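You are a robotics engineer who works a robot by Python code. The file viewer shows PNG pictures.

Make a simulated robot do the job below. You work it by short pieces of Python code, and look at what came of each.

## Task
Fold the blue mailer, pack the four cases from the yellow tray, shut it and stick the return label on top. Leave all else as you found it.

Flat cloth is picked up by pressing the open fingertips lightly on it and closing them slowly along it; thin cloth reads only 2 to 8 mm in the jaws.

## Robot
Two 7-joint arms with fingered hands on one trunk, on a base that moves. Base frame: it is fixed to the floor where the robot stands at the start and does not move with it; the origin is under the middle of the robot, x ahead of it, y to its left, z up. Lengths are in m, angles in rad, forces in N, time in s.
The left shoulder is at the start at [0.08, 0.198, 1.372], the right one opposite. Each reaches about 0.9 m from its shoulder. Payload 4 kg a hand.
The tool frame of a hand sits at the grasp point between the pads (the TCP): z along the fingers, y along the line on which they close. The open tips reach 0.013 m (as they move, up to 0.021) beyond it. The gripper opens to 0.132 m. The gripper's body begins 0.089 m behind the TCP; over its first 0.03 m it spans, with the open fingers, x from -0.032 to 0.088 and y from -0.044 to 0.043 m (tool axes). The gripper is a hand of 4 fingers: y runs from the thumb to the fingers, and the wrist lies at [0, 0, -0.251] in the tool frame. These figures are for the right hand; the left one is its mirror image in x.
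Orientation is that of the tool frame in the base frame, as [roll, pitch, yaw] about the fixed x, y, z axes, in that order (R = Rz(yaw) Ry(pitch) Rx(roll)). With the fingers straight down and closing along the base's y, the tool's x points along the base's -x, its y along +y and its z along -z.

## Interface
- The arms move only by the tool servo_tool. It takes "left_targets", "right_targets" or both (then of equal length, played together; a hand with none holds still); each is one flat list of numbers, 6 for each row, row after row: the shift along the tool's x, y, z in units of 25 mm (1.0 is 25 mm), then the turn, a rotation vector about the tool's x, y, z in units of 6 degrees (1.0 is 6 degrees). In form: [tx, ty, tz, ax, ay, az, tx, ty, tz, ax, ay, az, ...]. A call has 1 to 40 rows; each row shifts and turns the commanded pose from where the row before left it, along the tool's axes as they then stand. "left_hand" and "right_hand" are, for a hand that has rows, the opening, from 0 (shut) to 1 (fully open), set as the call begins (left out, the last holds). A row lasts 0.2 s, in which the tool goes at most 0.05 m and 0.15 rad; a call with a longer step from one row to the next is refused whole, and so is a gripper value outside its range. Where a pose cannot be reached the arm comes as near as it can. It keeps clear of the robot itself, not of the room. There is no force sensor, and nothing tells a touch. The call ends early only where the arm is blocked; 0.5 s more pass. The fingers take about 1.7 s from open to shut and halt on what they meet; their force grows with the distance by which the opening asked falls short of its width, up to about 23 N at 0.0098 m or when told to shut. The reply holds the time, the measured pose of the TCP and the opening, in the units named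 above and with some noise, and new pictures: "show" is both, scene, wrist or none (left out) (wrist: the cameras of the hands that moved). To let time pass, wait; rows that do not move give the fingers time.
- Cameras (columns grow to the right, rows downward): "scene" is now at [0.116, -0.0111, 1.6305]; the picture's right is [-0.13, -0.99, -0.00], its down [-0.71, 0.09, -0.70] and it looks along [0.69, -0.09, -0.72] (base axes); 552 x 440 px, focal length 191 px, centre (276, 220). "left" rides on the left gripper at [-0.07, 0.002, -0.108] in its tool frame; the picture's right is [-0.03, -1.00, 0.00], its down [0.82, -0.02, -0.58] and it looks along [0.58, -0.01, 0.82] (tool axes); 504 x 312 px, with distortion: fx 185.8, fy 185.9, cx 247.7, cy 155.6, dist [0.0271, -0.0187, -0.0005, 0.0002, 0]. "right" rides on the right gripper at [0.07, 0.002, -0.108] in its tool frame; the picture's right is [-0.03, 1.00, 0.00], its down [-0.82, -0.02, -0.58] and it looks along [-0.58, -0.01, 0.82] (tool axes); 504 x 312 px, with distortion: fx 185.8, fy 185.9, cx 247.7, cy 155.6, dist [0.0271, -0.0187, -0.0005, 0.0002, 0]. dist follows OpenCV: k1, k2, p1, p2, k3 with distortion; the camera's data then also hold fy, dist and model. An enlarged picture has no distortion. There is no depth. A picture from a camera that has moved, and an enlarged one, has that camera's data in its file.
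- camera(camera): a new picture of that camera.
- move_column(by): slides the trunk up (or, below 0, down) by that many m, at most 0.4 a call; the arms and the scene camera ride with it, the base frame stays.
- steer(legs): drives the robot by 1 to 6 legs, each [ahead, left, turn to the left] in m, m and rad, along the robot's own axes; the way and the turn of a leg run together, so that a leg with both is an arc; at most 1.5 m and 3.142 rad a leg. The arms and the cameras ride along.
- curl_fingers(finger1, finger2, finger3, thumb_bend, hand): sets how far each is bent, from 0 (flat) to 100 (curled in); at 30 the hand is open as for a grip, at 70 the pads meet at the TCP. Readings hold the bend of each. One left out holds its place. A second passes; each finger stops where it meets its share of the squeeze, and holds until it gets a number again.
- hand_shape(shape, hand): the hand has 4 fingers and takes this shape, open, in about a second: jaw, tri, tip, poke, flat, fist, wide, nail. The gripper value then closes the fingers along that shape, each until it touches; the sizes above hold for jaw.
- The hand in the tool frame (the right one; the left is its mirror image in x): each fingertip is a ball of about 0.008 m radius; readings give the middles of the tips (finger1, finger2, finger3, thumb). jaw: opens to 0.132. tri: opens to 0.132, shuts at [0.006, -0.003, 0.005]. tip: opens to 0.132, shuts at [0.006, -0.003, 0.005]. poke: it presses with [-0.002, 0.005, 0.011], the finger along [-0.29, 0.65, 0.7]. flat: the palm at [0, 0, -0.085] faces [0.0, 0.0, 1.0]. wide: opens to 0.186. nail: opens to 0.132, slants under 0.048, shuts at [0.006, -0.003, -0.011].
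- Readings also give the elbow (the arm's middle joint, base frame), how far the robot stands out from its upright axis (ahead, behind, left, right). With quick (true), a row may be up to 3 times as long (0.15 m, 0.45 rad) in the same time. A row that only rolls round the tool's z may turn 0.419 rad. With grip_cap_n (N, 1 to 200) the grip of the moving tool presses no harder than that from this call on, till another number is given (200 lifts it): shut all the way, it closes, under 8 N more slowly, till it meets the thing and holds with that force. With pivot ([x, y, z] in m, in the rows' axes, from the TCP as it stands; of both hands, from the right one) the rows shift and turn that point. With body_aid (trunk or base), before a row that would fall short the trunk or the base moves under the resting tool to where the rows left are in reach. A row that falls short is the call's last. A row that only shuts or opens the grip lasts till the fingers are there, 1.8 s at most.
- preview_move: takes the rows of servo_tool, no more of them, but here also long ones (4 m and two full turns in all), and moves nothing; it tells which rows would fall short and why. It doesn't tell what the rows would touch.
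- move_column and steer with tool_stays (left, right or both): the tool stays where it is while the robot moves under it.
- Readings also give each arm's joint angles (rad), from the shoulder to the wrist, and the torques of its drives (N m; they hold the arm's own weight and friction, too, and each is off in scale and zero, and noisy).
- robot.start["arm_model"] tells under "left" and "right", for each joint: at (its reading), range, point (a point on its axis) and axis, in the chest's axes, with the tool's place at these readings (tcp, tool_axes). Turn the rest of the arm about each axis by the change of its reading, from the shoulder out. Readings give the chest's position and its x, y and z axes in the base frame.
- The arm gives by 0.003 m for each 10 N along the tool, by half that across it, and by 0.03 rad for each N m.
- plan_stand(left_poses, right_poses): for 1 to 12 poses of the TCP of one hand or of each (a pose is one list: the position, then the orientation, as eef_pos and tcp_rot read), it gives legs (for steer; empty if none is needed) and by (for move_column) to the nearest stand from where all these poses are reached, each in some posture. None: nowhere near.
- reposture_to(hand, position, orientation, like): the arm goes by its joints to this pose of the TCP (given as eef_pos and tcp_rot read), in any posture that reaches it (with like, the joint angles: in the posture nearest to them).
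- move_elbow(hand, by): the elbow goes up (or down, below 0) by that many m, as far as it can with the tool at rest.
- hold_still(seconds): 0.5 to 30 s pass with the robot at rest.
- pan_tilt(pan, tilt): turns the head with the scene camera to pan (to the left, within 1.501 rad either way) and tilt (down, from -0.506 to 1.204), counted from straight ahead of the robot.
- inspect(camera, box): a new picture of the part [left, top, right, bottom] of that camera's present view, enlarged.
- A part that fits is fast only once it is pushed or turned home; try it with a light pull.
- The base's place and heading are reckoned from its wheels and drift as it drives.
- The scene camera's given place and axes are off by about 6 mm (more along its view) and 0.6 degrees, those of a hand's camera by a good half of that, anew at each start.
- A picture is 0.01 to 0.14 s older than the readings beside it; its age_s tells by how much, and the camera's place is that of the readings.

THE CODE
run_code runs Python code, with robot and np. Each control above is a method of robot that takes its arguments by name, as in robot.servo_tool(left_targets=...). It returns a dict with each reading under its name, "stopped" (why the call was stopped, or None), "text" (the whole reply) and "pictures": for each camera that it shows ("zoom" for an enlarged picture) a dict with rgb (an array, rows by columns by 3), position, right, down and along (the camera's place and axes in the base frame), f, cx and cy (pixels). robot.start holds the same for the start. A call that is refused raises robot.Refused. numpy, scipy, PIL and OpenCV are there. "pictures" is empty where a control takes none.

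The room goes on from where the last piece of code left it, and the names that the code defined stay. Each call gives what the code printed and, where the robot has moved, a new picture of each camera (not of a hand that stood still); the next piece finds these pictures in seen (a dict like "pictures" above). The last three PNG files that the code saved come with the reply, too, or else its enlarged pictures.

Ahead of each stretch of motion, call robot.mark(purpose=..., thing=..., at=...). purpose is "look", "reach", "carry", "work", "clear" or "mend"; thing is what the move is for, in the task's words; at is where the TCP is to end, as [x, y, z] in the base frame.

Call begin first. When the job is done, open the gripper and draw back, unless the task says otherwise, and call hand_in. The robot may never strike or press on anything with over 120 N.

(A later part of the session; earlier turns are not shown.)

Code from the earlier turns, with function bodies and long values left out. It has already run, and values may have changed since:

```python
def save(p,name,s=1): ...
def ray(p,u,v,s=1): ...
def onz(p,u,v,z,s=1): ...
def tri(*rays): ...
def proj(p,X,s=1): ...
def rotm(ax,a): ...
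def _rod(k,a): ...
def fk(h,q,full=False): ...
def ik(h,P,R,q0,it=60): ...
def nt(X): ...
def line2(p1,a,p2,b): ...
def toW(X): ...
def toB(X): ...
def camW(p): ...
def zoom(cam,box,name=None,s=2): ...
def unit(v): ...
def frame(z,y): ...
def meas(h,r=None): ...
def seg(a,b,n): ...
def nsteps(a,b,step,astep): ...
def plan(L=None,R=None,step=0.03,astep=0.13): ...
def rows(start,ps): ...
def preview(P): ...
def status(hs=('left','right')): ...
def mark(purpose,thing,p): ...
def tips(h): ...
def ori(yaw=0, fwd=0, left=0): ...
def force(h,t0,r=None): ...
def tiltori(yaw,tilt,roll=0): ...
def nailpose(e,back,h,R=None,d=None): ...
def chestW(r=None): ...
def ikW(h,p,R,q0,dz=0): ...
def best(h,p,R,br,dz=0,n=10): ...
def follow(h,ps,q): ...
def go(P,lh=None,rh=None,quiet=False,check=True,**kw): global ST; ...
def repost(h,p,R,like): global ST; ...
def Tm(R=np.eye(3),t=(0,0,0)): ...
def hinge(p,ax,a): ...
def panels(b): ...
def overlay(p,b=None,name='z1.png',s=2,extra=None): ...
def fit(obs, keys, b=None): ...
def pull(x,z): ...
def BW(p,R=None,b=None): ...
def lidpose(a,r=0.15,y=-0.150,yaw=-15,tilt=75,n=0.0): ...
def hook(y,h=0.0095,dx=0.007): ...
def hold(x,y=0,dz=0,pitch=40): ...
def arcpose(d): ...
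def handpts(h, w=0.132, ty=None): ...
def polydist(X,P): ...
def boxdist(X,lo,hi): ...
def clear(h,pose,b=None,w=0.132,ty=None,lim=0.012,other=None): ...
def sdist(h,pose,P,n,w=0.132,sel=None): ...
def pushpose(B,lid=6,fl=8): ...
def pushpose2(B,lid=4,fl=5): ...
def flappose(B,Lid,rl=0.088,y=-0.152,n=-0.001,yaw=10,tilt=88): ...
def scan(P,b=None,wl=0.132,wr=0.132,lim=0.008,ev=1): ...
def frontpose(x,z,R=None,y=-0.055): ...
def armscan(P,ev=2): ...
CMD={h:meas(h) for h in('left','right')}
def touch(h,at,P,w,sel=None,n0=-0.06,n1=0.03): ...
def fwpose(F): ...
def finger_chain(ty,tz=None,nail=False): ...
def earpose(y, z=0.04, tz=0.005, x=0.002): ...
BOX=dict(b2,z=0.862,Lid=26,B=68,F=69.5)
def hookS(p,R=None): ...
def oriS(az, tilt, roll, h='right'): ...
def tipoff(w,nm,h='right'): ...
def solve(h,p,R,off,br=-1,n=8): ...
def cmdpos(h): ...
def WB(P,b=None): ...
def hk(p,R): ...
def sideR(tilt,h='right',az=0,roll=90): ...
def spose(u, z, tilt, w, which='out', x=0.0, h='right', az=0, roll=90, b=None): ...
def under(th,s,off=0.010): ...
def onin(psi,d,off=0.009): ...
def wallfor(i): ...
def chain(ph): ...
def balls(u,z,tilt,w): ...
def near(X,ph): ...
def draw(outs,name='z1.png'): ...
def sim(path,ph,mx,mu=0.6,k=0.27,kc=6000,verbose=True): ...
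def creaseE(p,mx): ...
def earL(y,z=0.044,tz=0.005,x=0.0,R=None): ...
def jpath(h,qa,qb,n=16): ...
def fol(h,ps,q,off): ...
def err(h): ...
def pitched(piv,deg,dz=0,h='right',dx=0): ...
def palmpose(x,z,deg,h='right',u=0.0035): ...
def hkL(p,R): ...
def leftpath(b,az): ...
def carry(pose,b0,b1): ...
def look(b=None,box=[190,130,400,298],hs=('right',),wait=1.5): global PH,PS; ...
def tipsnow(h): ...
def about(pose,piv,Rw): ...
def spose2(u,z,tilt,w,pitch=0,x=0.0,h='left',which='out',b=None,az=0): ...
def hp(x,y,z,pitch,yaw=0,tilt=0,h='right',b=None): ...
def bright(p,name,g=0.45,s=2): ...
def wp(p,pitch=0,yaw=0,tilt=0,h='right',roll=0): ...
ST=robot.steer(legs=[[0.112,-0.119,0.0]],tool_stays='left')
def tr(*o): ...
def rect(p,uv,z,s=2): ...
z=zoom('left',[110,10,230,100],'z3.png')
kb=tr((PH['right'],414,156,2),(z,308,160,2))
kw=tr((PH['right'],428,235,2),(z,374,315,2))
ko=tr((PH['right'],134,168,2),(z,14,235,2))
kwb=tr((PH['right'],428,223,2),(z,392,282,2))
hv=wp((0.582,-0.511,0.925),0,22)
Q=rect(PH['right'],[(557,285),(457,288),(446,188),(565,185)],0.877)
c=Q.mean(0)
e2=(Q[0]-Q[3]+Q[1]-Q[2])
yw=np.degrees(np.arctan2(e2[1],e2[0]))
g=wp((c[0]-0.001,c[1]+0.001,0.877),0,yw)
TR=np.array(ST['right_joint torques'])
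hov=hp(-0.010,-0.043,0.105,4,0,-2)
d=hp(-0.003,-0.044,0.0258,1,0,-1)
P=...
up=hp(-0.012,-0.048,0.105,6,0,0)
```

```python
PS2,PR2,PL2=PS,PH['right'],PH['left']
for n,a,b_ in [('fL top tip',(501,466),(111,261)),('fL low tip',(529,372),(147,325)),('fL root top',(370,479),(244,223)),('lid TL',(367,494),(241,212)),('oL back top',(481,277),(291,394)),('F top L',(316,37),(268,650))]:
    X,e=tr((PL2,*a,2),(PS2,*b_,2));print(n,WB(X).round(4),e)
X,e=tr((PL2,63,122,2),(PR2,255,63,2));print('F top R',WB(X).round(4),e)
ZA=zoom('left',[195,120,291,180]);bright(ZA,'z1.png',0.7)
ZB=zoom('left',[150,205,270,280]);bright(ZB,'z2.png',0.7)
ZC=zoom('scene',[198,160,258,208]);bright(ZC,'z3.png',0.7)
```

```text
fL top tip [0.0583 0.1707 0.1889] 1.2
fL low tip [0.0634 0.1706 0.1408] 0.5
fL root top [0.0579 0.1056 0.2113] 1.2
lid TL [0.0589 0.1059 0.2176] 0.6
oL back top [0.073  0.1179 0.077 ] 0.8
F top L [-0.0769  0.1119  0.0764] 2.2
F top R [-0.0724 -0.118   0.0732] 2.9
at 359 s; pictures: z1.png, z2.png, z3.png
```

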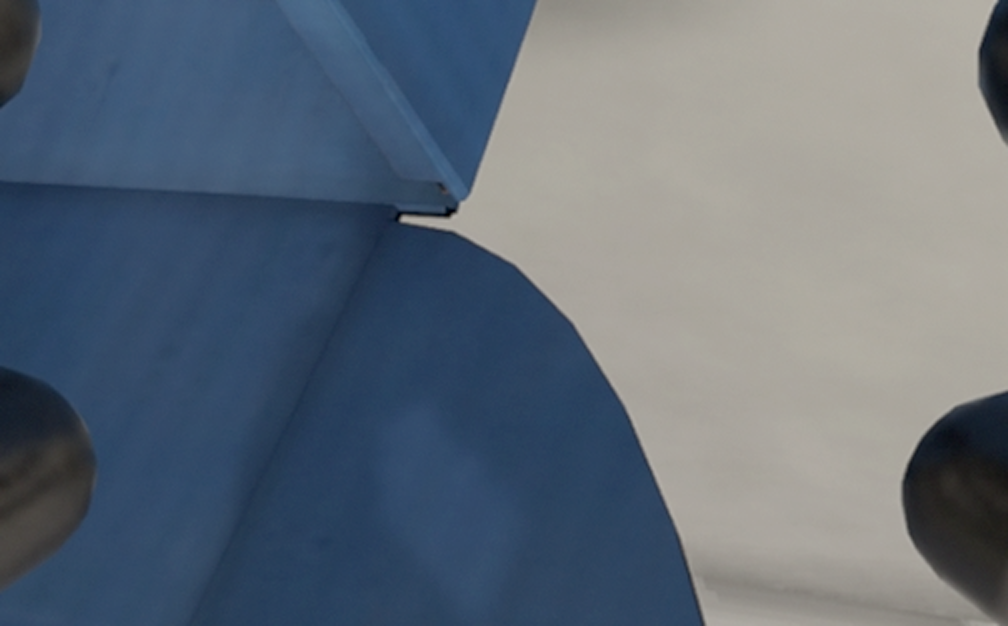

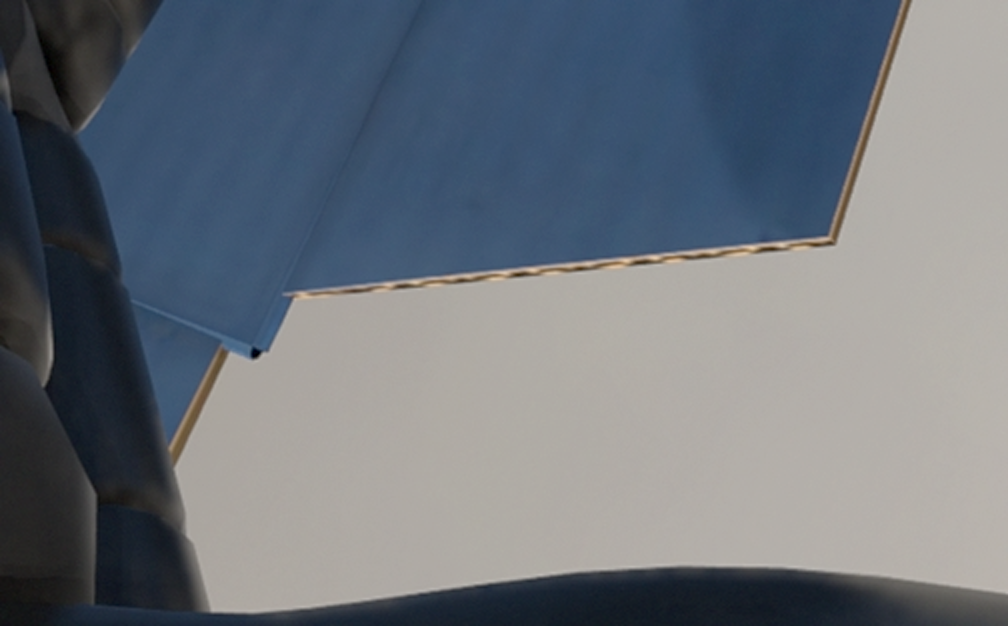

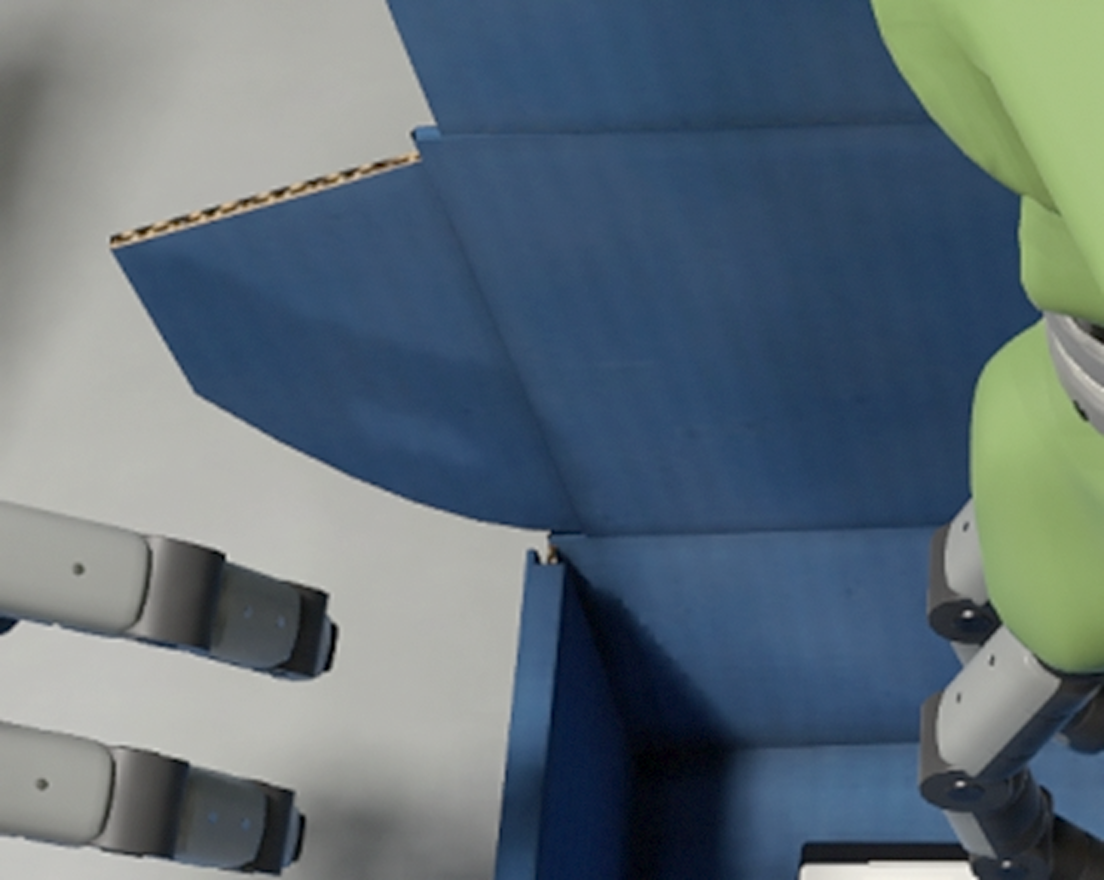

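```python
HXB,HZB=0.0756,0.0745
def lidF(th,b=None):
    # origin at the hinge, axes: n (inward normal, toward robot), y, s (along lid)
    t=np.radians(th);Rl=np.array([[-np.cos(t),0,-np.sin(t)],[0,1,0],[-np.sin(t),0,np.cos(t)]]);return np.array([HXB,0,HZB]),Rl
def onlid(p,u,v,th,s=2,off=0.001):
    o,d=ray(p,u,v,s);o=WB(o);d=WB(d+BW([0,0,0]));O,Rl=lidF(th);o=Rl.T@(o-O);d=Rl.T@d;return (o+d*(off-o[0])/d[0])
for uv in[(400,222),(453,232),(516,266),(572,321),(624,405),(678,535)]:
    x=onlid(ZA,*uv,7);print(x.round(4),np.degrees(np.arctan2(x[1]-0.105,x[2])).round(1))
for uv in[(833,240),(287,295),(262,350),(222,348)]: print(onlid(ZB,*uv,7).round(4))
print('wall top inner back',tr((ZA,400,180,2),(ZC,566,563,2)),WB(tr((ZA,400,180,2),(ZC,566,563,2))[0]).round(4),'flap root',WB(tr((ZA,400,218,2),(ZC,586,533,2))[0]).round(4))
print(panels(BOX)['Lid'].round(4),WB(panels(BOX)['Lid']).round(4))
print(ST['right_joint angles'],ST['left_joint angles'])
```

```text
[0.001  0.1091 0.0087] 24.9
[0.001  0.1171 0.0097] 51.3
[0.001  0.1276 0.0143] 57.6
[0.001  0.1377 0.0219] 56.2
[0.001  0.1479 0.033 ] 52.4
[0.001  0.1591 0.0489] 47.9
[0.001  0.1683 0.1153]
[0.001  0.1043 0.1382]
[0.001  0.1043 0.1444]
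[0.001  0.0989 0.1457]
wall top inner back (array([0.6178, 0.074 , 0.9405]), np.float64(1.1)) [0.0688 0.109  0.0785] flap root [0.0772 0.1054 0.0789]
[[ 0.6276 -0.1399  0.936 ]
 [ 0.6136 -0.1401  1.0808]
 [ 0.6107  0.0699  1.0808]
 [ 0.6246  0.07    0.936 ]] [[ 0.0756 -0.105   0.074 ]
 [ 0.0616 -0.105   0.2188]
 [ 0.0616  0.105   0.2188]
 [ 0.0756  0.105   0.074 ]]
[-0.518, -0.009, 1.321, 0.628, 0.815, -2.342, -0.22] [0.447, -0.147, 0.799, 1.637, 1.676, -2.625, -0.873]
at 359 s; pictures: none, as the robot has not moved
```

```python
def LW(n,Y,s,h,th,b=None):
    O,Rl=lidF(th);return O+Rl@np.array([n,Y*(1 if h=='left' else -1),s])
def fpose(h,psi,tau=45,w=0.06,f1=(0.0095,0.085,0.145),th=7,b=None,ref='f1',thh=None):
    sg=1 if h=='right' else -1
    R=rotm([0,1,0],-np.radians(th if thh is None else thh))@rotm([0,0,1],-sg*np.radians(psi))@rotm([1,0,0],sg*np.radians(tau))@sideR(0,h)
    t=w/2+0.008;o={'f1':(sg*0.018,t,0.005),'f3':(-sg*0.018,-t,0.005),'f2':(-sg*0.018,t,0.005),'th':(sg*0.018,-t,0.005),'mid':(0,0,0.005)}[ref]
    return BW(LW(*f1,h,th)-R@np.array(o),R,b)
def flapang(h,pose,w,b,f0=0):
    S,lab=handpts(h,w);X=S[:,:3]@pose[1].T+pose[0];k='fR' if h=='right' else 'fL';m=np.array([l[:2] in('f3','f2') for l in lab]);who=None
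    for f in np.arange(f0,150,1.0):
        d=polydist(X[m],panels(dict(b,**{k:f}))[k])-S[m,3]-0.0012
        if d.min()>=0: return f,who
        who=np.array(lab)[m][d.argmin()]
    return None,None
BOX.update(x=0.5512,y=-0.036,yaw=1.0,Lid=8,B=89)
for tau,w in((45,0.06),(38,0.07)):
    print('tau',tau)
    for h in('right','left'):
        f=0;q=solve(h,*fpose(h,10,tau,w),np.zeros(3))[1]
        for psi in range(0,111,10):
            ps=fpose(h,psi,tau,w);f,who=flapang(h,ps,w,BOX,f);g_='left' if h=='right' else 'right'
            q,e=ikW(h,*ps,q);pts=fk(h,q,True)[2]+chestW()
            print(h[0],psi,f,who,clear(h,ps,dict(BOX,fR=f,fL=f),w=w,lim=0.006,other=(g_,fpose(g_,psi,tau,w),w)),q.round(2),pts[3].round(2),pts[-1].round(2),'' if e<1e-3 else 'FAIL')
```

```text
tau 45
r 0 0.0 None {'Lid': ('f1tip', 0), 'Tk': ('f11', -3), 'fR': ('th1', -2)} [ 0.03  0.23  0.98  0.83  1.7  -2.35 -0.48] [ 0.32 -0.32  1.13] [ 0.61 -0.28  1.19] 
r 10 1.0 f31 {'Lid': ('f1tip', 0), 'Tk': ('f11', -1), 'fR': ('f31', 1)} [ 0.04  0.08  1.03  0.99  1.59 -2.22 -0.4 ] [ 0.29 -0.32  1.11] [ 0.58 -0.28  1.18] 
r 20 13.0 f31 {'Lid': ('f1tip', 0), 'Tk': ('f11', 0), 'fR': ('f31', 1)} [ 0.03 -0.07  1.07  1.15  1.46 -2.09 -0.33] [ 0.26 -0.32  1.09] [ 0.55 -0.28  1.18] 
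r 30 25.0 f31 {'Lid': ('f1tip', 0), 'Tk': ('f1tip', 0), 'fR': ('f31', 1)} [-0.   -0.2   1.09  1.29  1.31 -1.96 -0.24] [ 0.23 -0.31  1.07] [ 0.53 -0.27  1.18] 
r 40 36.0 f31 {'Lid': ('f1tip', 0), 'Tk': ('f1tip', 0), 'fR': ('f31', 0)} [-0.05 -0.31  1.1   1.42  1.13 -1.83 -0.13] [ 0.2  -0.31  1.06] [ 0.5  -0.25  1.17] 
r 50 47.0 f32 {'Lid': ('f1tip', 0), 'Tk': ('f1tip', 0), 'fR': ('f32', 0)} [-0.13 -0.4   1.1   1.53  0.92 -1.72  0.01] [ 0.18 -0.3   1.06] [ 0.48 -0.24  1.17] 
r 60 58.0 f32 {'Lid': ('f1tip', 0), 'Tk': ('f1tip', 0), 'fR': ('f32', 1)} [-0.22 -0.47  1.1   1.6   0.7  -1.63  0.2 ] [ 0.16 -0.3   1.05] [ 0.46 -0.22  1.17] 
r 70 67.0 f32 {'Lid': ('f1tip', 0), 'Tk': ('f1tip', 0), 'fR': ('f32', 1)} [-0.34 -0.5   1.1   1.64  0.47 -1.59  0.42] [ 0.15 -0.3   1.05] [ 0.45 -0.19  1.17] 
r 80 76.0 f32 {'Lid': ('f1tip', 0), 'Tk': ('f1tip', 0), 'fR': ('f32', 1)} [-0.45 -0.51  1.1   1.63  0.25 -1.61  0.68] [ 0.15 -0.29  1.05] [ 0.44 -0.17  1.16] 
r 90 85.0 f32 {'Lid': ('f1tip', 0), 'Tk': ('f1tip', 0), 'fR': ('f32', 1)} [-0.56 -0.47  1.11  1.58  0.08 -1.68  0.94] [ 0.15 -0.28  1.05] [ 0.43 -0.14  1.16] 
r 100 93.0 f3tip {'Lid': ('f1tip', 0), 'Tk': ('f1tip', 0), 'fR': ('f3tip', 1), 'hand': ('cam', -10)} [-0.66 -0.41  1.12  1.49 -0.04 -1.79  1.21] [ 0.16 -0.27  1.06] [ 0.43 -0.11  1.16] 
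r 110 99.0 f3tip {'Lid': ('f1tip', 0), 'Tk': ('f1tip', 0), 'fR': ('f3tip', 0), 'hand': ('wrist', -34)} [-0.72 -0.32  1.12  1.37 -0.11 -1.93  1.46] [ 0.18 -0.25  1.07] [ 0.43 -0.09  1.16] 
l 0 0.0 None {'Lid': ('f1tip', 0), 'Tk': ('f11', -3), 'fL': ('th1', -2)} [ 0.35  0.31  1.    0.67  1.98 -2.66 -0.47] [0.32 0.16 1.15] [0.6  0.21 1.19] 
l 10 1.0 f31 {'Lid': ('f1tip', 0), 'Tk': ('f11', -1), 'fL': ('f31', 1)} [ 0.37  0.15  1.04  0.85  1.88 -2.51 -0.42] [0.29 0.15 1.12] [0.57 0.21 1.18] 
l 20 13.0 f31 {'Lid': ('f1tip', 0), 'Tk': ('f11', 0), 'fL': ('f31', 1)} [ 0.38  0.01  1.07  1.03  1.76 -2.37 -0.37] [0.26 0.15 1.1 ] [0.55 0.2  1.18] 
l 30 25.0 f31 {'Lid': ('f1tip', 0), 'Tk': ('f1tip', 0), 'fL': ('f31', 1)} [ 0.39 -0.13  1.1   1.19  1.63 -2.23 -0.32] [0.23 0.13 1.08] [0.52 0.19 1.18] 
l 40 36.0 f31 {'Lid': ('f1tip', 0), 'Tk': ('f1tip', 0), 'fL': ('f31', 0)} [ 0.37 -0.26  1.11  1.35  1.48 -2.09 -0.25] [0.21 0.12 1.07] [0.5  0.18 1.17] 
l 50 47.0 f32 {'Lid': ('f1tip', 0), 'Tk': ('f1tip', 0), 'fL': ('f32', 0)} [ 0.33 -0.38  1.1   1.49  1.31 -1.95 -0.17] [0.18 0.11 1.06] [0.47 0.16 1.17] 
l 60 58.0 f32 {'Lid': ('f1tip', 0), 'Tk': ('f1tip', 0), 'fL': ('f32', 1)} [ 0.27 -0.48  1.09  1.62  1.11 -1.81 -0.06] [0.15 0.1  1.05] [0.46 0.14 1.17] 
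l 70 67.0 f32 {'Lid': ('f1tip', 0), 'Tk': ('f1tip', 0), 'fL': ('f32', 1)} [ 0.18 -0.56  1.08  1.72  0.89 -1.7   0.09] [0.13 0.09 1.05] [0.44 0.12 1.17] 
l 80 76.0 f32 {'Lid': ('f1tip', 0), 'Tk': ('f1tip', 0), 'fL': ('f32', 1)} [ 0.06 -0.61  1.07  1.79  0.65 -1.62  0.3 ] [0.12 0.08 1.04] [0.43 0.09 1.16] 
l 90 85.0 f32 {'Lid': ('f1tip', 0), 'Tk': ('f1tip', 0), 'fL': ('f32', 1)} [-0.07 -0.64  1.08  1.8   0.4  -1.6   0.55] [0.11 0.08 1.04] [0.43 0.06 1.16] 
l 100 93.0 f3tip {'Lid': ('f1tip', 0), 'Tk': ('f1tip', 0), 'fL': ('f3tip', 1), 'hand': ('cam', -10)} [-0.21 -0.63  1.09  1.77  0.19 -1.65  0.82] [0.12 0.08 1.05] [0.43 0.04 1.16] 
l 110 99.0 f3tip {'Lid': ('f1tip', 0), 'Tk': ('f1tip', 0), 'fL': ('f3tip', 0), 'hand': ('wrist', -34)} [-0.32 -0.58  1.11  1.7   0.04 -1.76  1.1 ] [0.13 0.08 1.05] [0.43 0.01 1.16] 
tau 38
r 0 0.0 None {'Lid': ('f1tip', 0), 'Tk': ('f11', -3), 'fR': ('th2', -2)} [-0.    0.25  0.98  0.86  1.65 -2.44 -0.38] [ 0.32 -0.31  1.13] [ 0.61 -0.27  1.2 ] 
r 10 0.0 None {'Lid': ('f1tip', 0), 'Tk': ('f11', -1), 'fR': ('f32', 1)} [ 0.    0.11  1.04  1.01  1.55 -2.33 -0.3 ] [ 0.29 -0.31  1.11] [ 0.58 -0.27  1.2 ] 
r 20 12.0 f32 {'Lid': ('f1tip', 0), 'Tk': ('f11', 0), 'fR': ('f32', 1)} [-0.01 -0.02  1.07  1.15  1.43 -2.22 -0.21] [ 0.27 -0.31  1.1 ] [ 0.56 -0.27  1.19] 
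r 30 24.0 f32 {'Lid': ('f1tip', 0), 'Tk': ('f11', 0), 'fR': ('f32', 1)} [-0.04 -0.14  1.09  1.29  1.29 -2.12 -0.1 ] [ 0.24 -0.31  1.08] [ 0.53 -0.26  1.19] 
r 40 35.0 f32 {'Lid': ('f1tip', 0), 'Tk': ('f1tip', 0), 'fR': ('f32', 0)} [-0.09 -0.24  1.1   1.41  1.13 -2.02  0.02] [ 0.22 -0.3   1.07] [ 0.51 -0.25  1.19] 
r 50 46.0 f32 {'Lid': ('f1tip', 0), 'Tk': ('f1tip', 0), 'fR': ('f32', 1)} [-0.15 -0.32  1.1   1.51  0.95 -1.93  0.16] [ 0.2  -0.3   1.06] [ 0.49 -0.23  1.19] 
r 60 56.0 f3tip {'Lid': ('f1tip', 0), 'Tk': ('f1tip', 0), 'fR': ('f3tip', 0)} [-0.24 -0.38  1.1   1.57  0.76 -1.87  0.33] [ 0.18 -0.29  1.06] [ 0.47 -0.21  1.18] 
r 70 65.0 f3tip {'Lid': ('f1tip', 0), 'Tk': ('f1tip', 0), 'fR': ('f3tip', 0)} [-0.34 -0.41  1.11  1.61  0.57 -1.84  0.53] [ 0.17 -0.29  1.06] [ 0.46 -0.19  1.18] 
r 80 65.0 None {'Lid': ('f1tip', 0), 'Tk': ('f1tip', 0), 'fR': ('f3tip', 2)} [-0.44 -0.42  1.11  1.6   0.39 -1.85  0.76] [ 0.17 -0.28  1.06] [ 0.45 -0.17  1.18] 
r 90 65.0 None {'Lid': ('f1tip', 0), 'Tk': ('f1tip', 0)} [-0.54 -0.39  1.12  1.55  0.25 -1.9   1.  ] [ 0.17 -0.27  1.06] [ 0.44 -0.14  1.18] 
r 100 65.0 None {'Lid': ('f1tip', 0), 'Tk': ('f1tip', 0), 'hand': ('cam', -9)} [-0.63 -0.34  1.13  1.46  0.14 -1.98  1.25] [ 0.18 -0.26  1.07] [ 0.44 -0.11  1.18] 
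r 110 65.0 None {'Lid': ('f1tip', 0), 'Tk': ('f1tip', 0), 'hand': ('wrist', -23)} [-0.69 -0.27  1.14  1.35  0.08 -2.09  1.5 ] [ 0.19 -0.24  1.07] [ 0.44 -0.09  1.18] 
l 0 0.0 None {'Lid': ('f1tip', 0), 'Tk': ('f11', -3), 'fL': ('th2', -2)} [ 0.32  0.29  1.05  0.69  1.9  -2.7  -0.42] [0.32 0.15 1.15] [0.6 0.2 1.2] 
l 10 0.0 None {'Lid': ('f1tip', 0), 'Tk': ('f11', -1), 'fL': ('f32', 1)} [ 0.34  0.15  1.1   0.85  1.81 -2.58 -0.36] [0.29 0.15 1.13] [0.57 0.2  1.2 ] 
l 20 12.0 f32 {'Lid': ('f1tip', 0), 'Tk': ('f11', 0), 'fL': ('f32', 1)} [ 0.35  0.01  1.13  1.01  1.7  -2.46 -0.29] [0.27 0.14 1.11] [0.55 0.19 1.19] 
l 30 24.0 f32 {'Lid': ('f1tip', 0), 'Tk': ('f11', 0), 'fL': ('f32', 1)} [ 0.35 -0.12  1.15  1.17  1.58 -2.34 -0.22] [0.24 0.13 1.09] [0.52 0.19 1.19] 
l 40 35.0 f32 {'Lid': ('f1tip', 0), 'Tk': ('f1tip', 0), 'fL': ('f32', 0)} [ 0.33 -0.24  1.16  1.31  1.45 -2.22 -0.14] [0.22 0.12 1.08] [0.5  0.17 1.19] 
l 50 46.0 f32 {'Lid': ('f1tip', 0), 'Tk': ('f1tip', 0), 'fL': ('f32', 1)} [ 0.3  -0.34  1.16  1.45  1.29 -2.11 -0.04] [0.19 0.11 1.07] [0.48 0.16 1.19] 
l 60 56.0 f3tip {'Lid': ('f1tip', 0), 'Tk': ('f1tip', 0), 'fL': ('f3tip', 0)} [ 0.24 -0.43  1.15  1.57  1.11 -2.    0.08] [0.17 0.1  1.06] [0.46 0.14 1.18] 
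l 70 65.0 f3tip {'Lid': ('f1tip', 0), 'Tk': ('f1tip', 0), 'fL': ('f3tip', 0)} [ 0.15 -0.51  1.14  1.67  0.92 -1.91  0.23] [0.15 0.09 1.06] [0.45 0.11 1.18] 
l 80 65.0 None {'Lid': ('f1tip', 0), 'Tk': ('f1tip', 0), 'fL': ('f3tip', 2)} [ 0.05 -0.55  1.14  1.72  0.72 -1.86  0.42] [0.14 0.08 1.05] [0.44 0.09 1.18] 
l 90 65.0 None {'Lid': ('f1tip', 0), 'Tk': ('f1tip', 0)} [-0.07 -0.58  1.14  1.74  0.52 -1.84  0.64] [0.14 0.08 1.05] [0.44 0.06 1.18] 
l 100 65.0 None {'Lid': ('f1tip', 0), 'Tk': ('f1tip', 0), 'hand': ('cam', -9)} [-0.18 -0.57  1.15  1.71  0.35 -1.87  0.89] [0.14 0.08 1.05] [0.44 0.04 1.18] 
l 110 65.0 None {'Lid': ('f1tip', 0), 'Tk': ('f1tip', 0), 'hand': ('wrist', -23)} [-0.29 -0.54  1.18  1.64  0.22 -1.95  1.15] [0.15 0.07 1.06] [0.44 0.01 1.18]
at 359 s; pictures: none, as the robot has not moved
```

```python
TH=7
pre={h:fpose(h,8,45,0.06,(0.018,0.138,0.155),TH) for h in('left','right')}
mid={h:fpose(h,16,42,0.06,(0.065,0.135,0.135),TH) for h in('left','right')}
r0=hp(-0.012,-0.115,0.14,8,-8,18)
l0=seg(CMD['left'],mid['left'],2)[0]
P=plan(L=[l0,mid['left'],pre['left']],R=[r0,mid['right'],pre['right']],step=0.025)
scan(P,wl=0.06,wr=0.06,lim=0.012);armscan(P,2);preview(P)
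print(WB(pre['left'][0]),WB(pre['right'][0]))
```

```text
l 0 [0.536 0.139 1.007] [ 0.44 -0.14  0.85  1.56  1.73 -2.65 -0.77] j3 [0.09 0.07 1.15] j4 [0.21 0.13 1.05] 
l 2 [0.541 0.138 1.017] [ 0.46 -0.13  0.96  1.4   1.83 -2.69 -0.6 ] j3 [0.09 0.07 1.15] j4 [0.22 0.14 1.06] 
l 4 [0.546 0.137 1.027] [ 0.49 -0.11  1.04  1.26  1.92 -2.71 -0.45] j3 [0.09 0.07 1.15] j4 [0.23 0.15 1.08] 
l 6 [0.551 0.135 1.037] [ 0.51 -0.09  1.1   1.12  1.99 -2.7  -0.32] j3 [0.09 0.08 1.15] j4 [0.24 0.15 1.09] 
l 8 [0.57  0.135 1.05 ] [ 0.5   0.03  1.09  0.97  2.05 -2.71 -0.27] j3 [0.11 0.09 1.15] j4 [0.26 0.16 1.11] 
l 10 [0.603 0.136 1.067] [ 0.47  0.25  0.99  0.79  2.09 -2.73 -0.33] j3 [0.14 0.1  1.15] j4 [0.3  0.18 1.13] 
r 0 [ 0.54  -0.101  0.976] [-0.45 -0.12  1.4   0.7   0.88 -2.33 -0.23] j3 [ 0.09 -0.32  1.15] j4 [ 0.24 -0.25  1.14] 
r 2 [ 0.541 -0.134  0.993] [-0.3  -0.28  1.49  0.82  1.   -2.29 -0.27] j3 [ 0.06 -0.33  1.15] j4 [ 0.23 -0.28  1.13] 
r 4 [ 0.546 -0.165  1.012] [-0.13 -0.38  1.54  0.9   1.17 -2.23 -0.35] j3 [ 0.05 -0.32  1.16] j4 [ 0.21 -0.3   1.13] 
r 6 [ 0.555 -0.192  1.032] [ 0.06 -0.41  1.54  0.92  1.39 -2.17 -0.46] j3 [ 0.04 -0.31  1.16] j4 [ 0.21 -0.32  1.12] 
r 8 [ 0.576 -0.206  1.05 ] [ 0.15 -0.28  1.5   0.79  1.55 -2.19 -0.53] j3 [ 0.06 -0.31  1.15] j4 [ 0.23 -0.33  1.13] 
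r 10 [ 0.609 -0.206  1.067] [ 0.15 -0.01  1.39  0.6   1.63 -2.24 -0.58] j3 [ 0.11 -0.31  1.15] j4 [ 0.28 -0.34  1.15] 
11 rows: every row is in reach
left fingertips at the last pose, as now bent (base frame): [[0.859, 0.048, 1.088], [0.893, 0.059, 1.093], [0.883, 0.112, 1.038], [0.849, 0.101, 1.033]]
right fingertips at the last pose, as now bent (base frame): [[0.907, -0.223, 1.088], [0.943, -0.222, 1.092], [0.951, -0.273, 1.039], [0.916, -0.275, 1.034]]
[0.0552 0.1706 0.2046] [ 0.0552 -0.1706  0.2046]
at 359 s; pictures: scene
```

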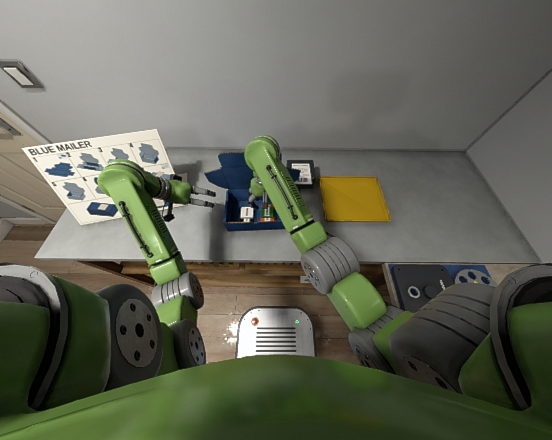

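```python
mark('reach','side flaps of the blue mailer',fpose('right',8,45,0.06,(0.015,0.085,0.145),TH)[0])
go(P,lh=0.06/0.186,rh=0.06/0.186,grip_cap_n=200)
look(BOX,box=[170,120,340,256],hs=('right','left'),wait=0.1);overlay(PH['right'],BOX,'z2.png');overlay(PH['left'],BOX,'z3.png')
```

```text
left pos [0.6041 0.1369 1.0636] err mm [ 0.7  1.4 -3. ] rot err deg [ 0.1  0.3 -0.2] w 0.0603 q [0.48, 0.236, 1.028, 0.745, 2.046, -2.697, -0.393] tau [-0.46, 14.72, 12.52, 6.52, 0.73, 0.73, 0.11]
right pos [ 0.6102 -0.2041  1.0674] err mm [0.8 1.5 0.8] rot err deg [ 0.   0.2 -0.1] w 0.0593 q [0.141, 0.0, 1.309, 0.698, 1.651, -2.262, -0.538] tau [-0.29, 17.48, 9.92, 6.26, 0.43, 0.62, -0.1]
at 362 s; pictures: scene, right, left, z1.png, z2.png, z3.png
```

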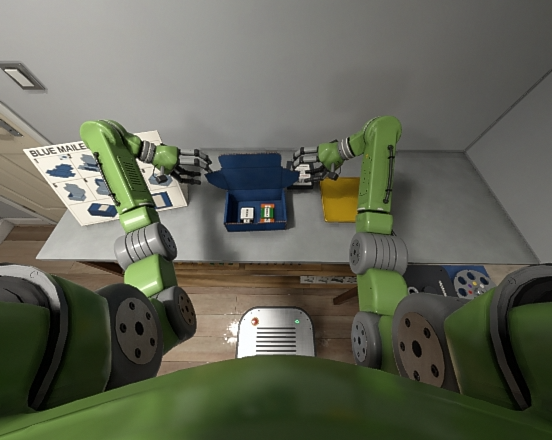

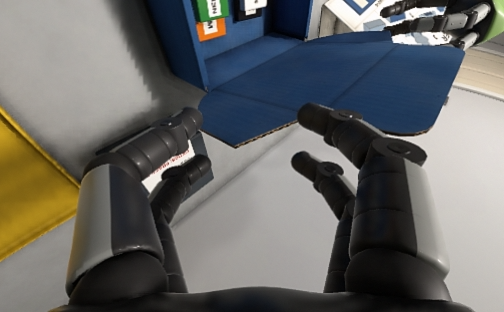

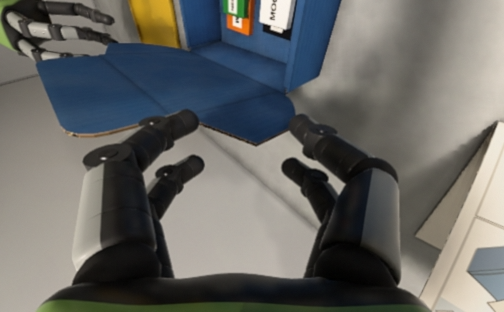

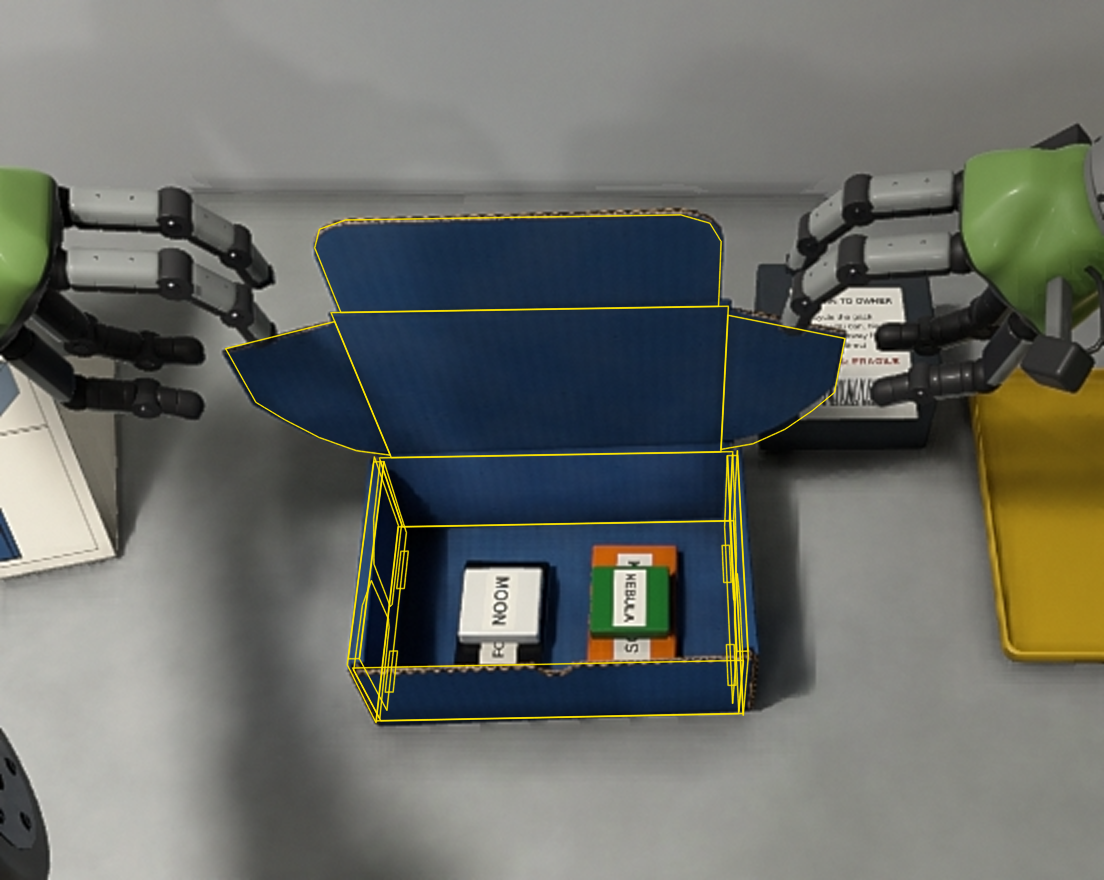

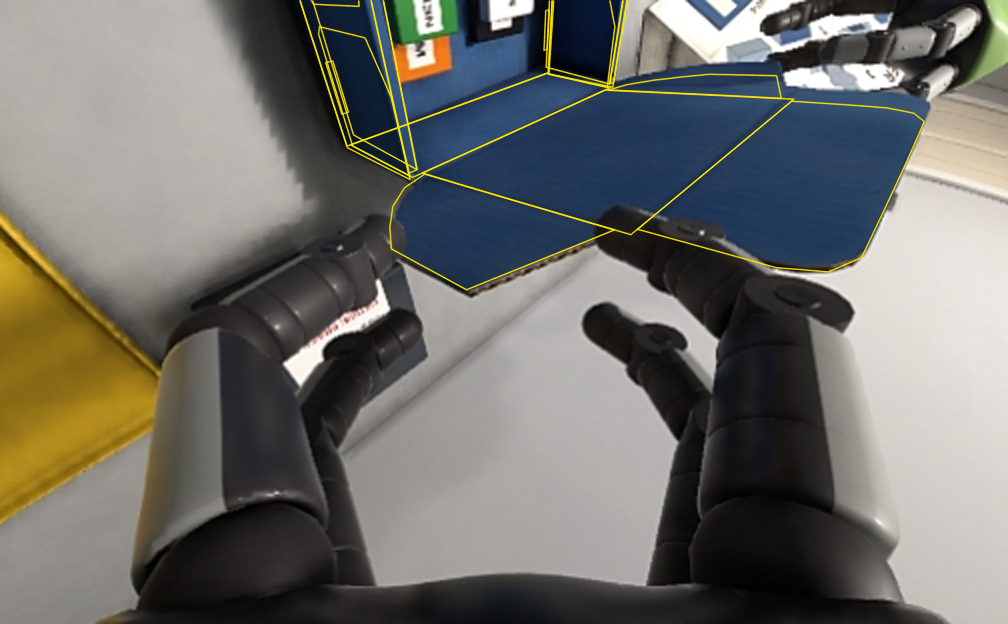

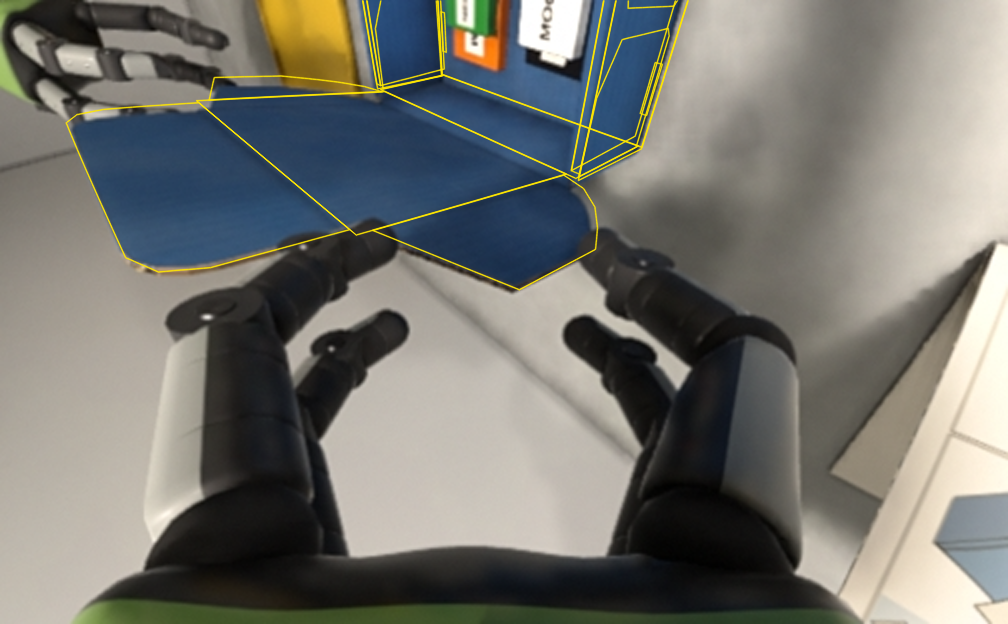

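```python
def both(f): return {h:f(h) for h in('left','right')}
Wp=both(lambda h:[fpose(h,3,45,0.06,(0.015,0.128,0.151),TH),fpose(h,3,45,0.06,(0.015,0.086,0.145),TH),fpose(h,13,45,0.06,(0.0105,0.085,0.145),TH)]+[fpose(h,a,45,0.06,(0.0095,0.085,0.145),TH) for a in(20,26,32,38,44,50)])
P=plan(L=Wp['left'],R=Wp['right'],step=0.012,astep=0.11);scan(P,wl=0.06,wr=0.06,lim=0.002,ev=1) if 0 else None
TLR=both(lambda h:np.array(ST[h+'_joint torques']))
mark('work','side flaps of the blue mailer',Wp['right'][-1][0])
go(P)
look(dict(BOX,fR=47,fL=47),box=[170,120,340,256],hs=('right','left'),wait=0.1)
for h in('left','right'):print(ST[h+'_fingertips'])
```

```text
left pos [0.5879 0.0843 1.0559] err mm [-0.9  1.3  1.2] rot err deg [-0.  -0.  -0.3] w 0.0602 q [0.347, -0.356, 1.054, 1.524, 1.323, -1.957, -0.173] tau [-0.93, 7.98, 9.98, 5.5, 0.74, 0.64, 0.23]
right pos [ 0.5942 -0.1537  1.055 ] err mm [ 1.2 -0.1  0.3] rot err deg [-0.3 -0.2  0.3] w 0.0594 q [-0.133, -0.569, 1.374, 1.306, 0.871, -1.573, -0.099] tau [-0.77, 9.74, 9.5, 7.01, 0.38, 1.03, 0.05]
[[-0.0179, 0.0369, 0.0053], [0.018, 0.0384, 0.005], [0.018, -0.0383, 0.0064], [-0.0178, -0.0378, 0.0048]]
[[0.0181, 0.0376, 0.0051], [-0.0175, 0.0374, 0.0054], [-0.0176, -0.0389, 0.0057], [0.018, -0.038, 0.0057]]
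at 366 s; pictures: scene, right, left, z1.png, z2.png, z3.png
```

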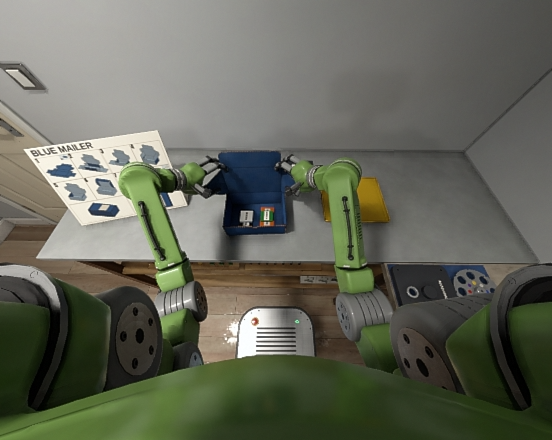

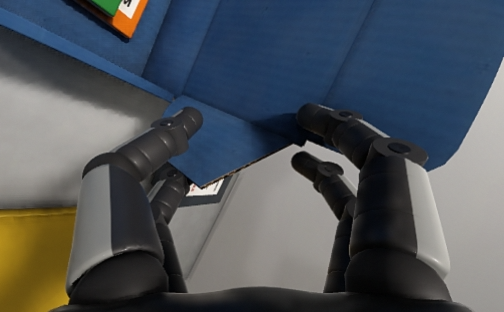

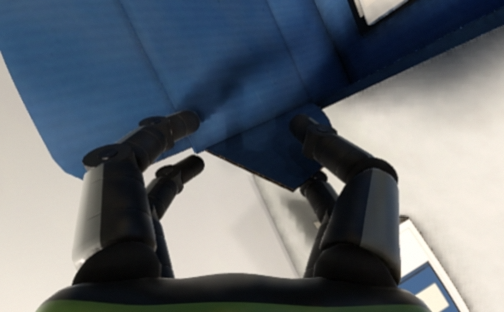

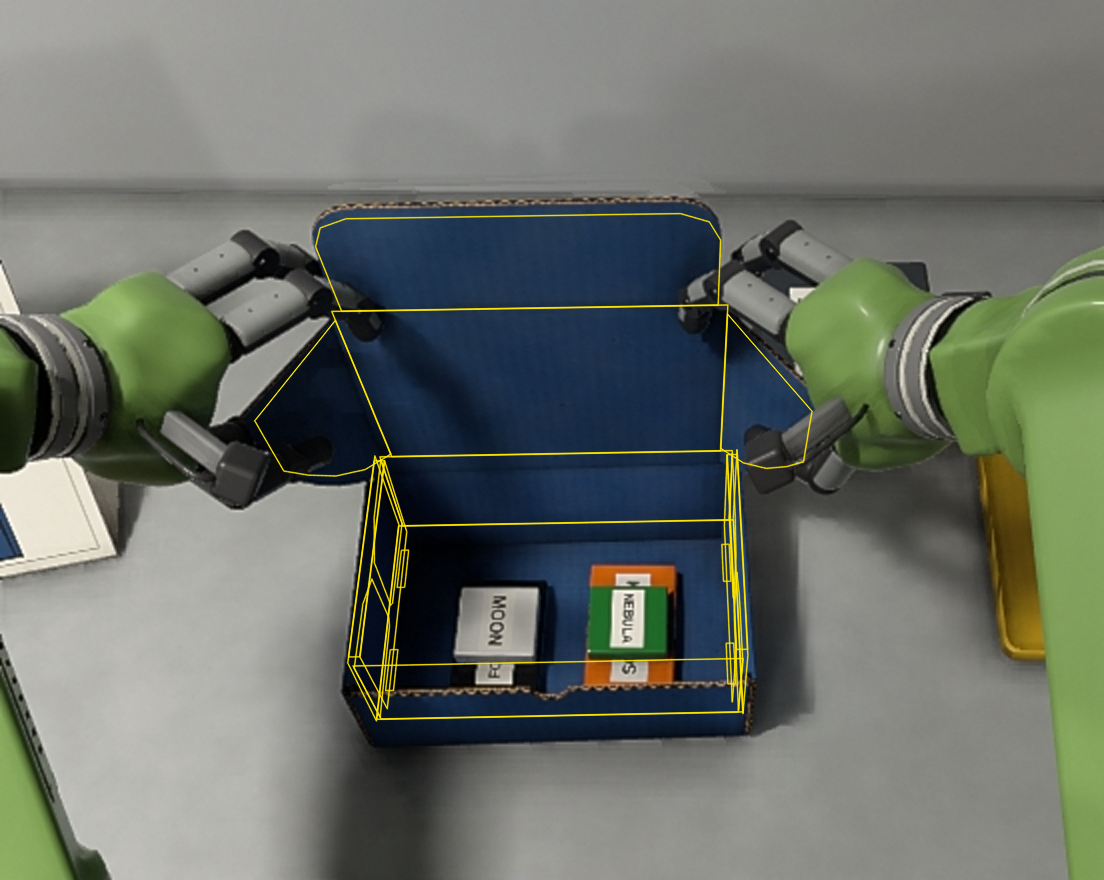

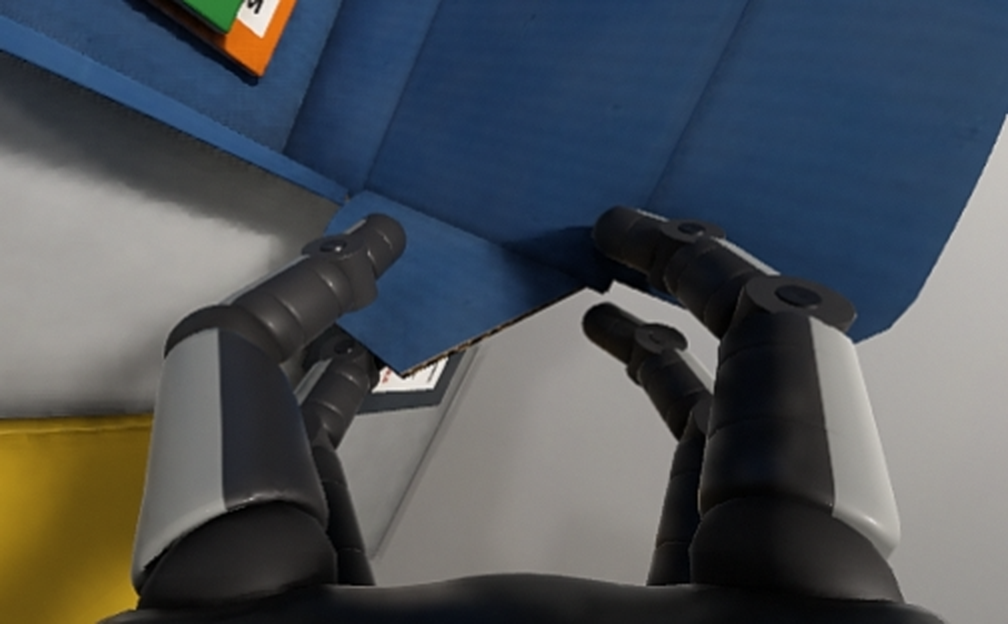

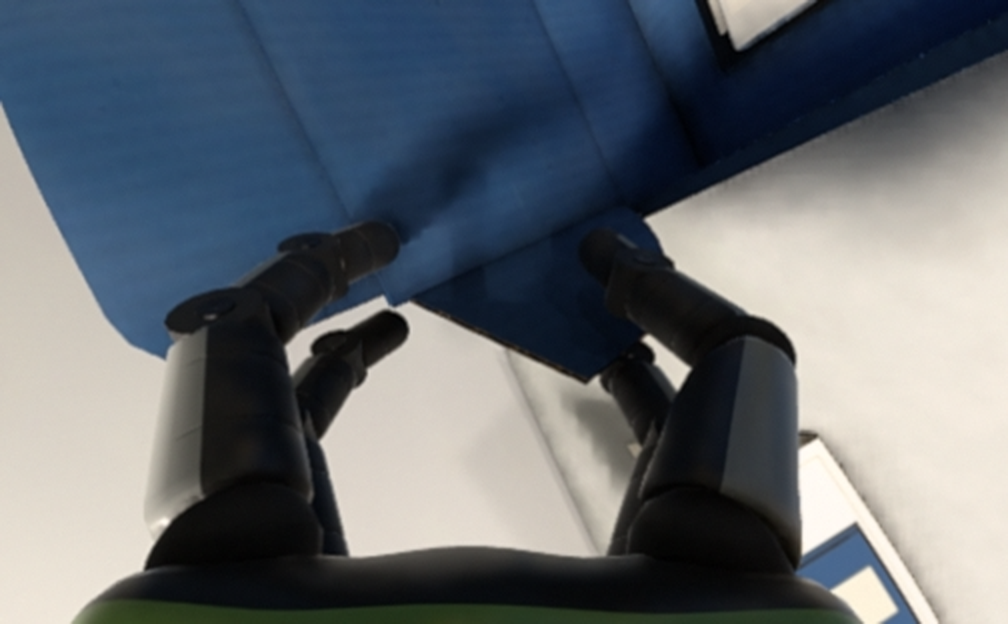

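```python
obs=[(PS,'F',2,347,692),(PS,'F',1,748,684),(PS,'F',3,374,745),(PS,'F',0,746,734),(PH['right'],'fR',5,403,375),(PH['right'],'fR',6,589,286),(PH['right'],'Lid',1,609,290),(PH['right'],'Lid',0,367,189),(PH['left'],'fL',5,586,380),(PH['left'],'fL',6,414,300),(PH['left'],'Lid',2,396,306),(PH['left'],'Lid',3,620,205)]
b3=fit(obs,['x','y','yaw','Lid','fL','fR'],dict(BOX,fR=40,fL=40,Lid=0))
overlay(PS,b3,'z1.png');overlay(PH['right'],b3,'z2.png');overlay(PH['left'],b3,'z3.png')
def inlid(X,b):
    O,Rl=lidF(b['Lid']+b['B']-90);return (WB(X,b)-O)@Rl
for h in('left','right'): print(h,inlid(tips(h),b3).round(4))
```

```text
{'x': 0.5384, 'y': -0.0343, 'yaw': 1.6099, 'Lid': 0.138, 'fL': 44.4045, 'fR': 43.3072} res mm [ 0.6 -3.  -3.7 -4.8  1.8 -4.1 -5.8 -3.8  2.3 -0.8 -3.5  1.3 -4.2  2.8 -5.2  0.7  0.9  0.3  0.6 -0.1  0.6  0.8 10.  -4.2]
left [[ 0.0169  0.0842  0.1427]
 [-0.0068  0.1108  0.1472]
 [ 0.0255  0.1455  0.0869]
 [ 0.0495  0.1189  0.0852]]
right [[ 0.0167 -0.0876  0.1423]
 [-0.0059 -0.1149  0.1453]
 [ 0.0274 -0.1496  0.0861]
 [ 0.0495 -0.1218  0.0835]]
at 366 s; pictures: z1.png, z2.png, z3.png
```

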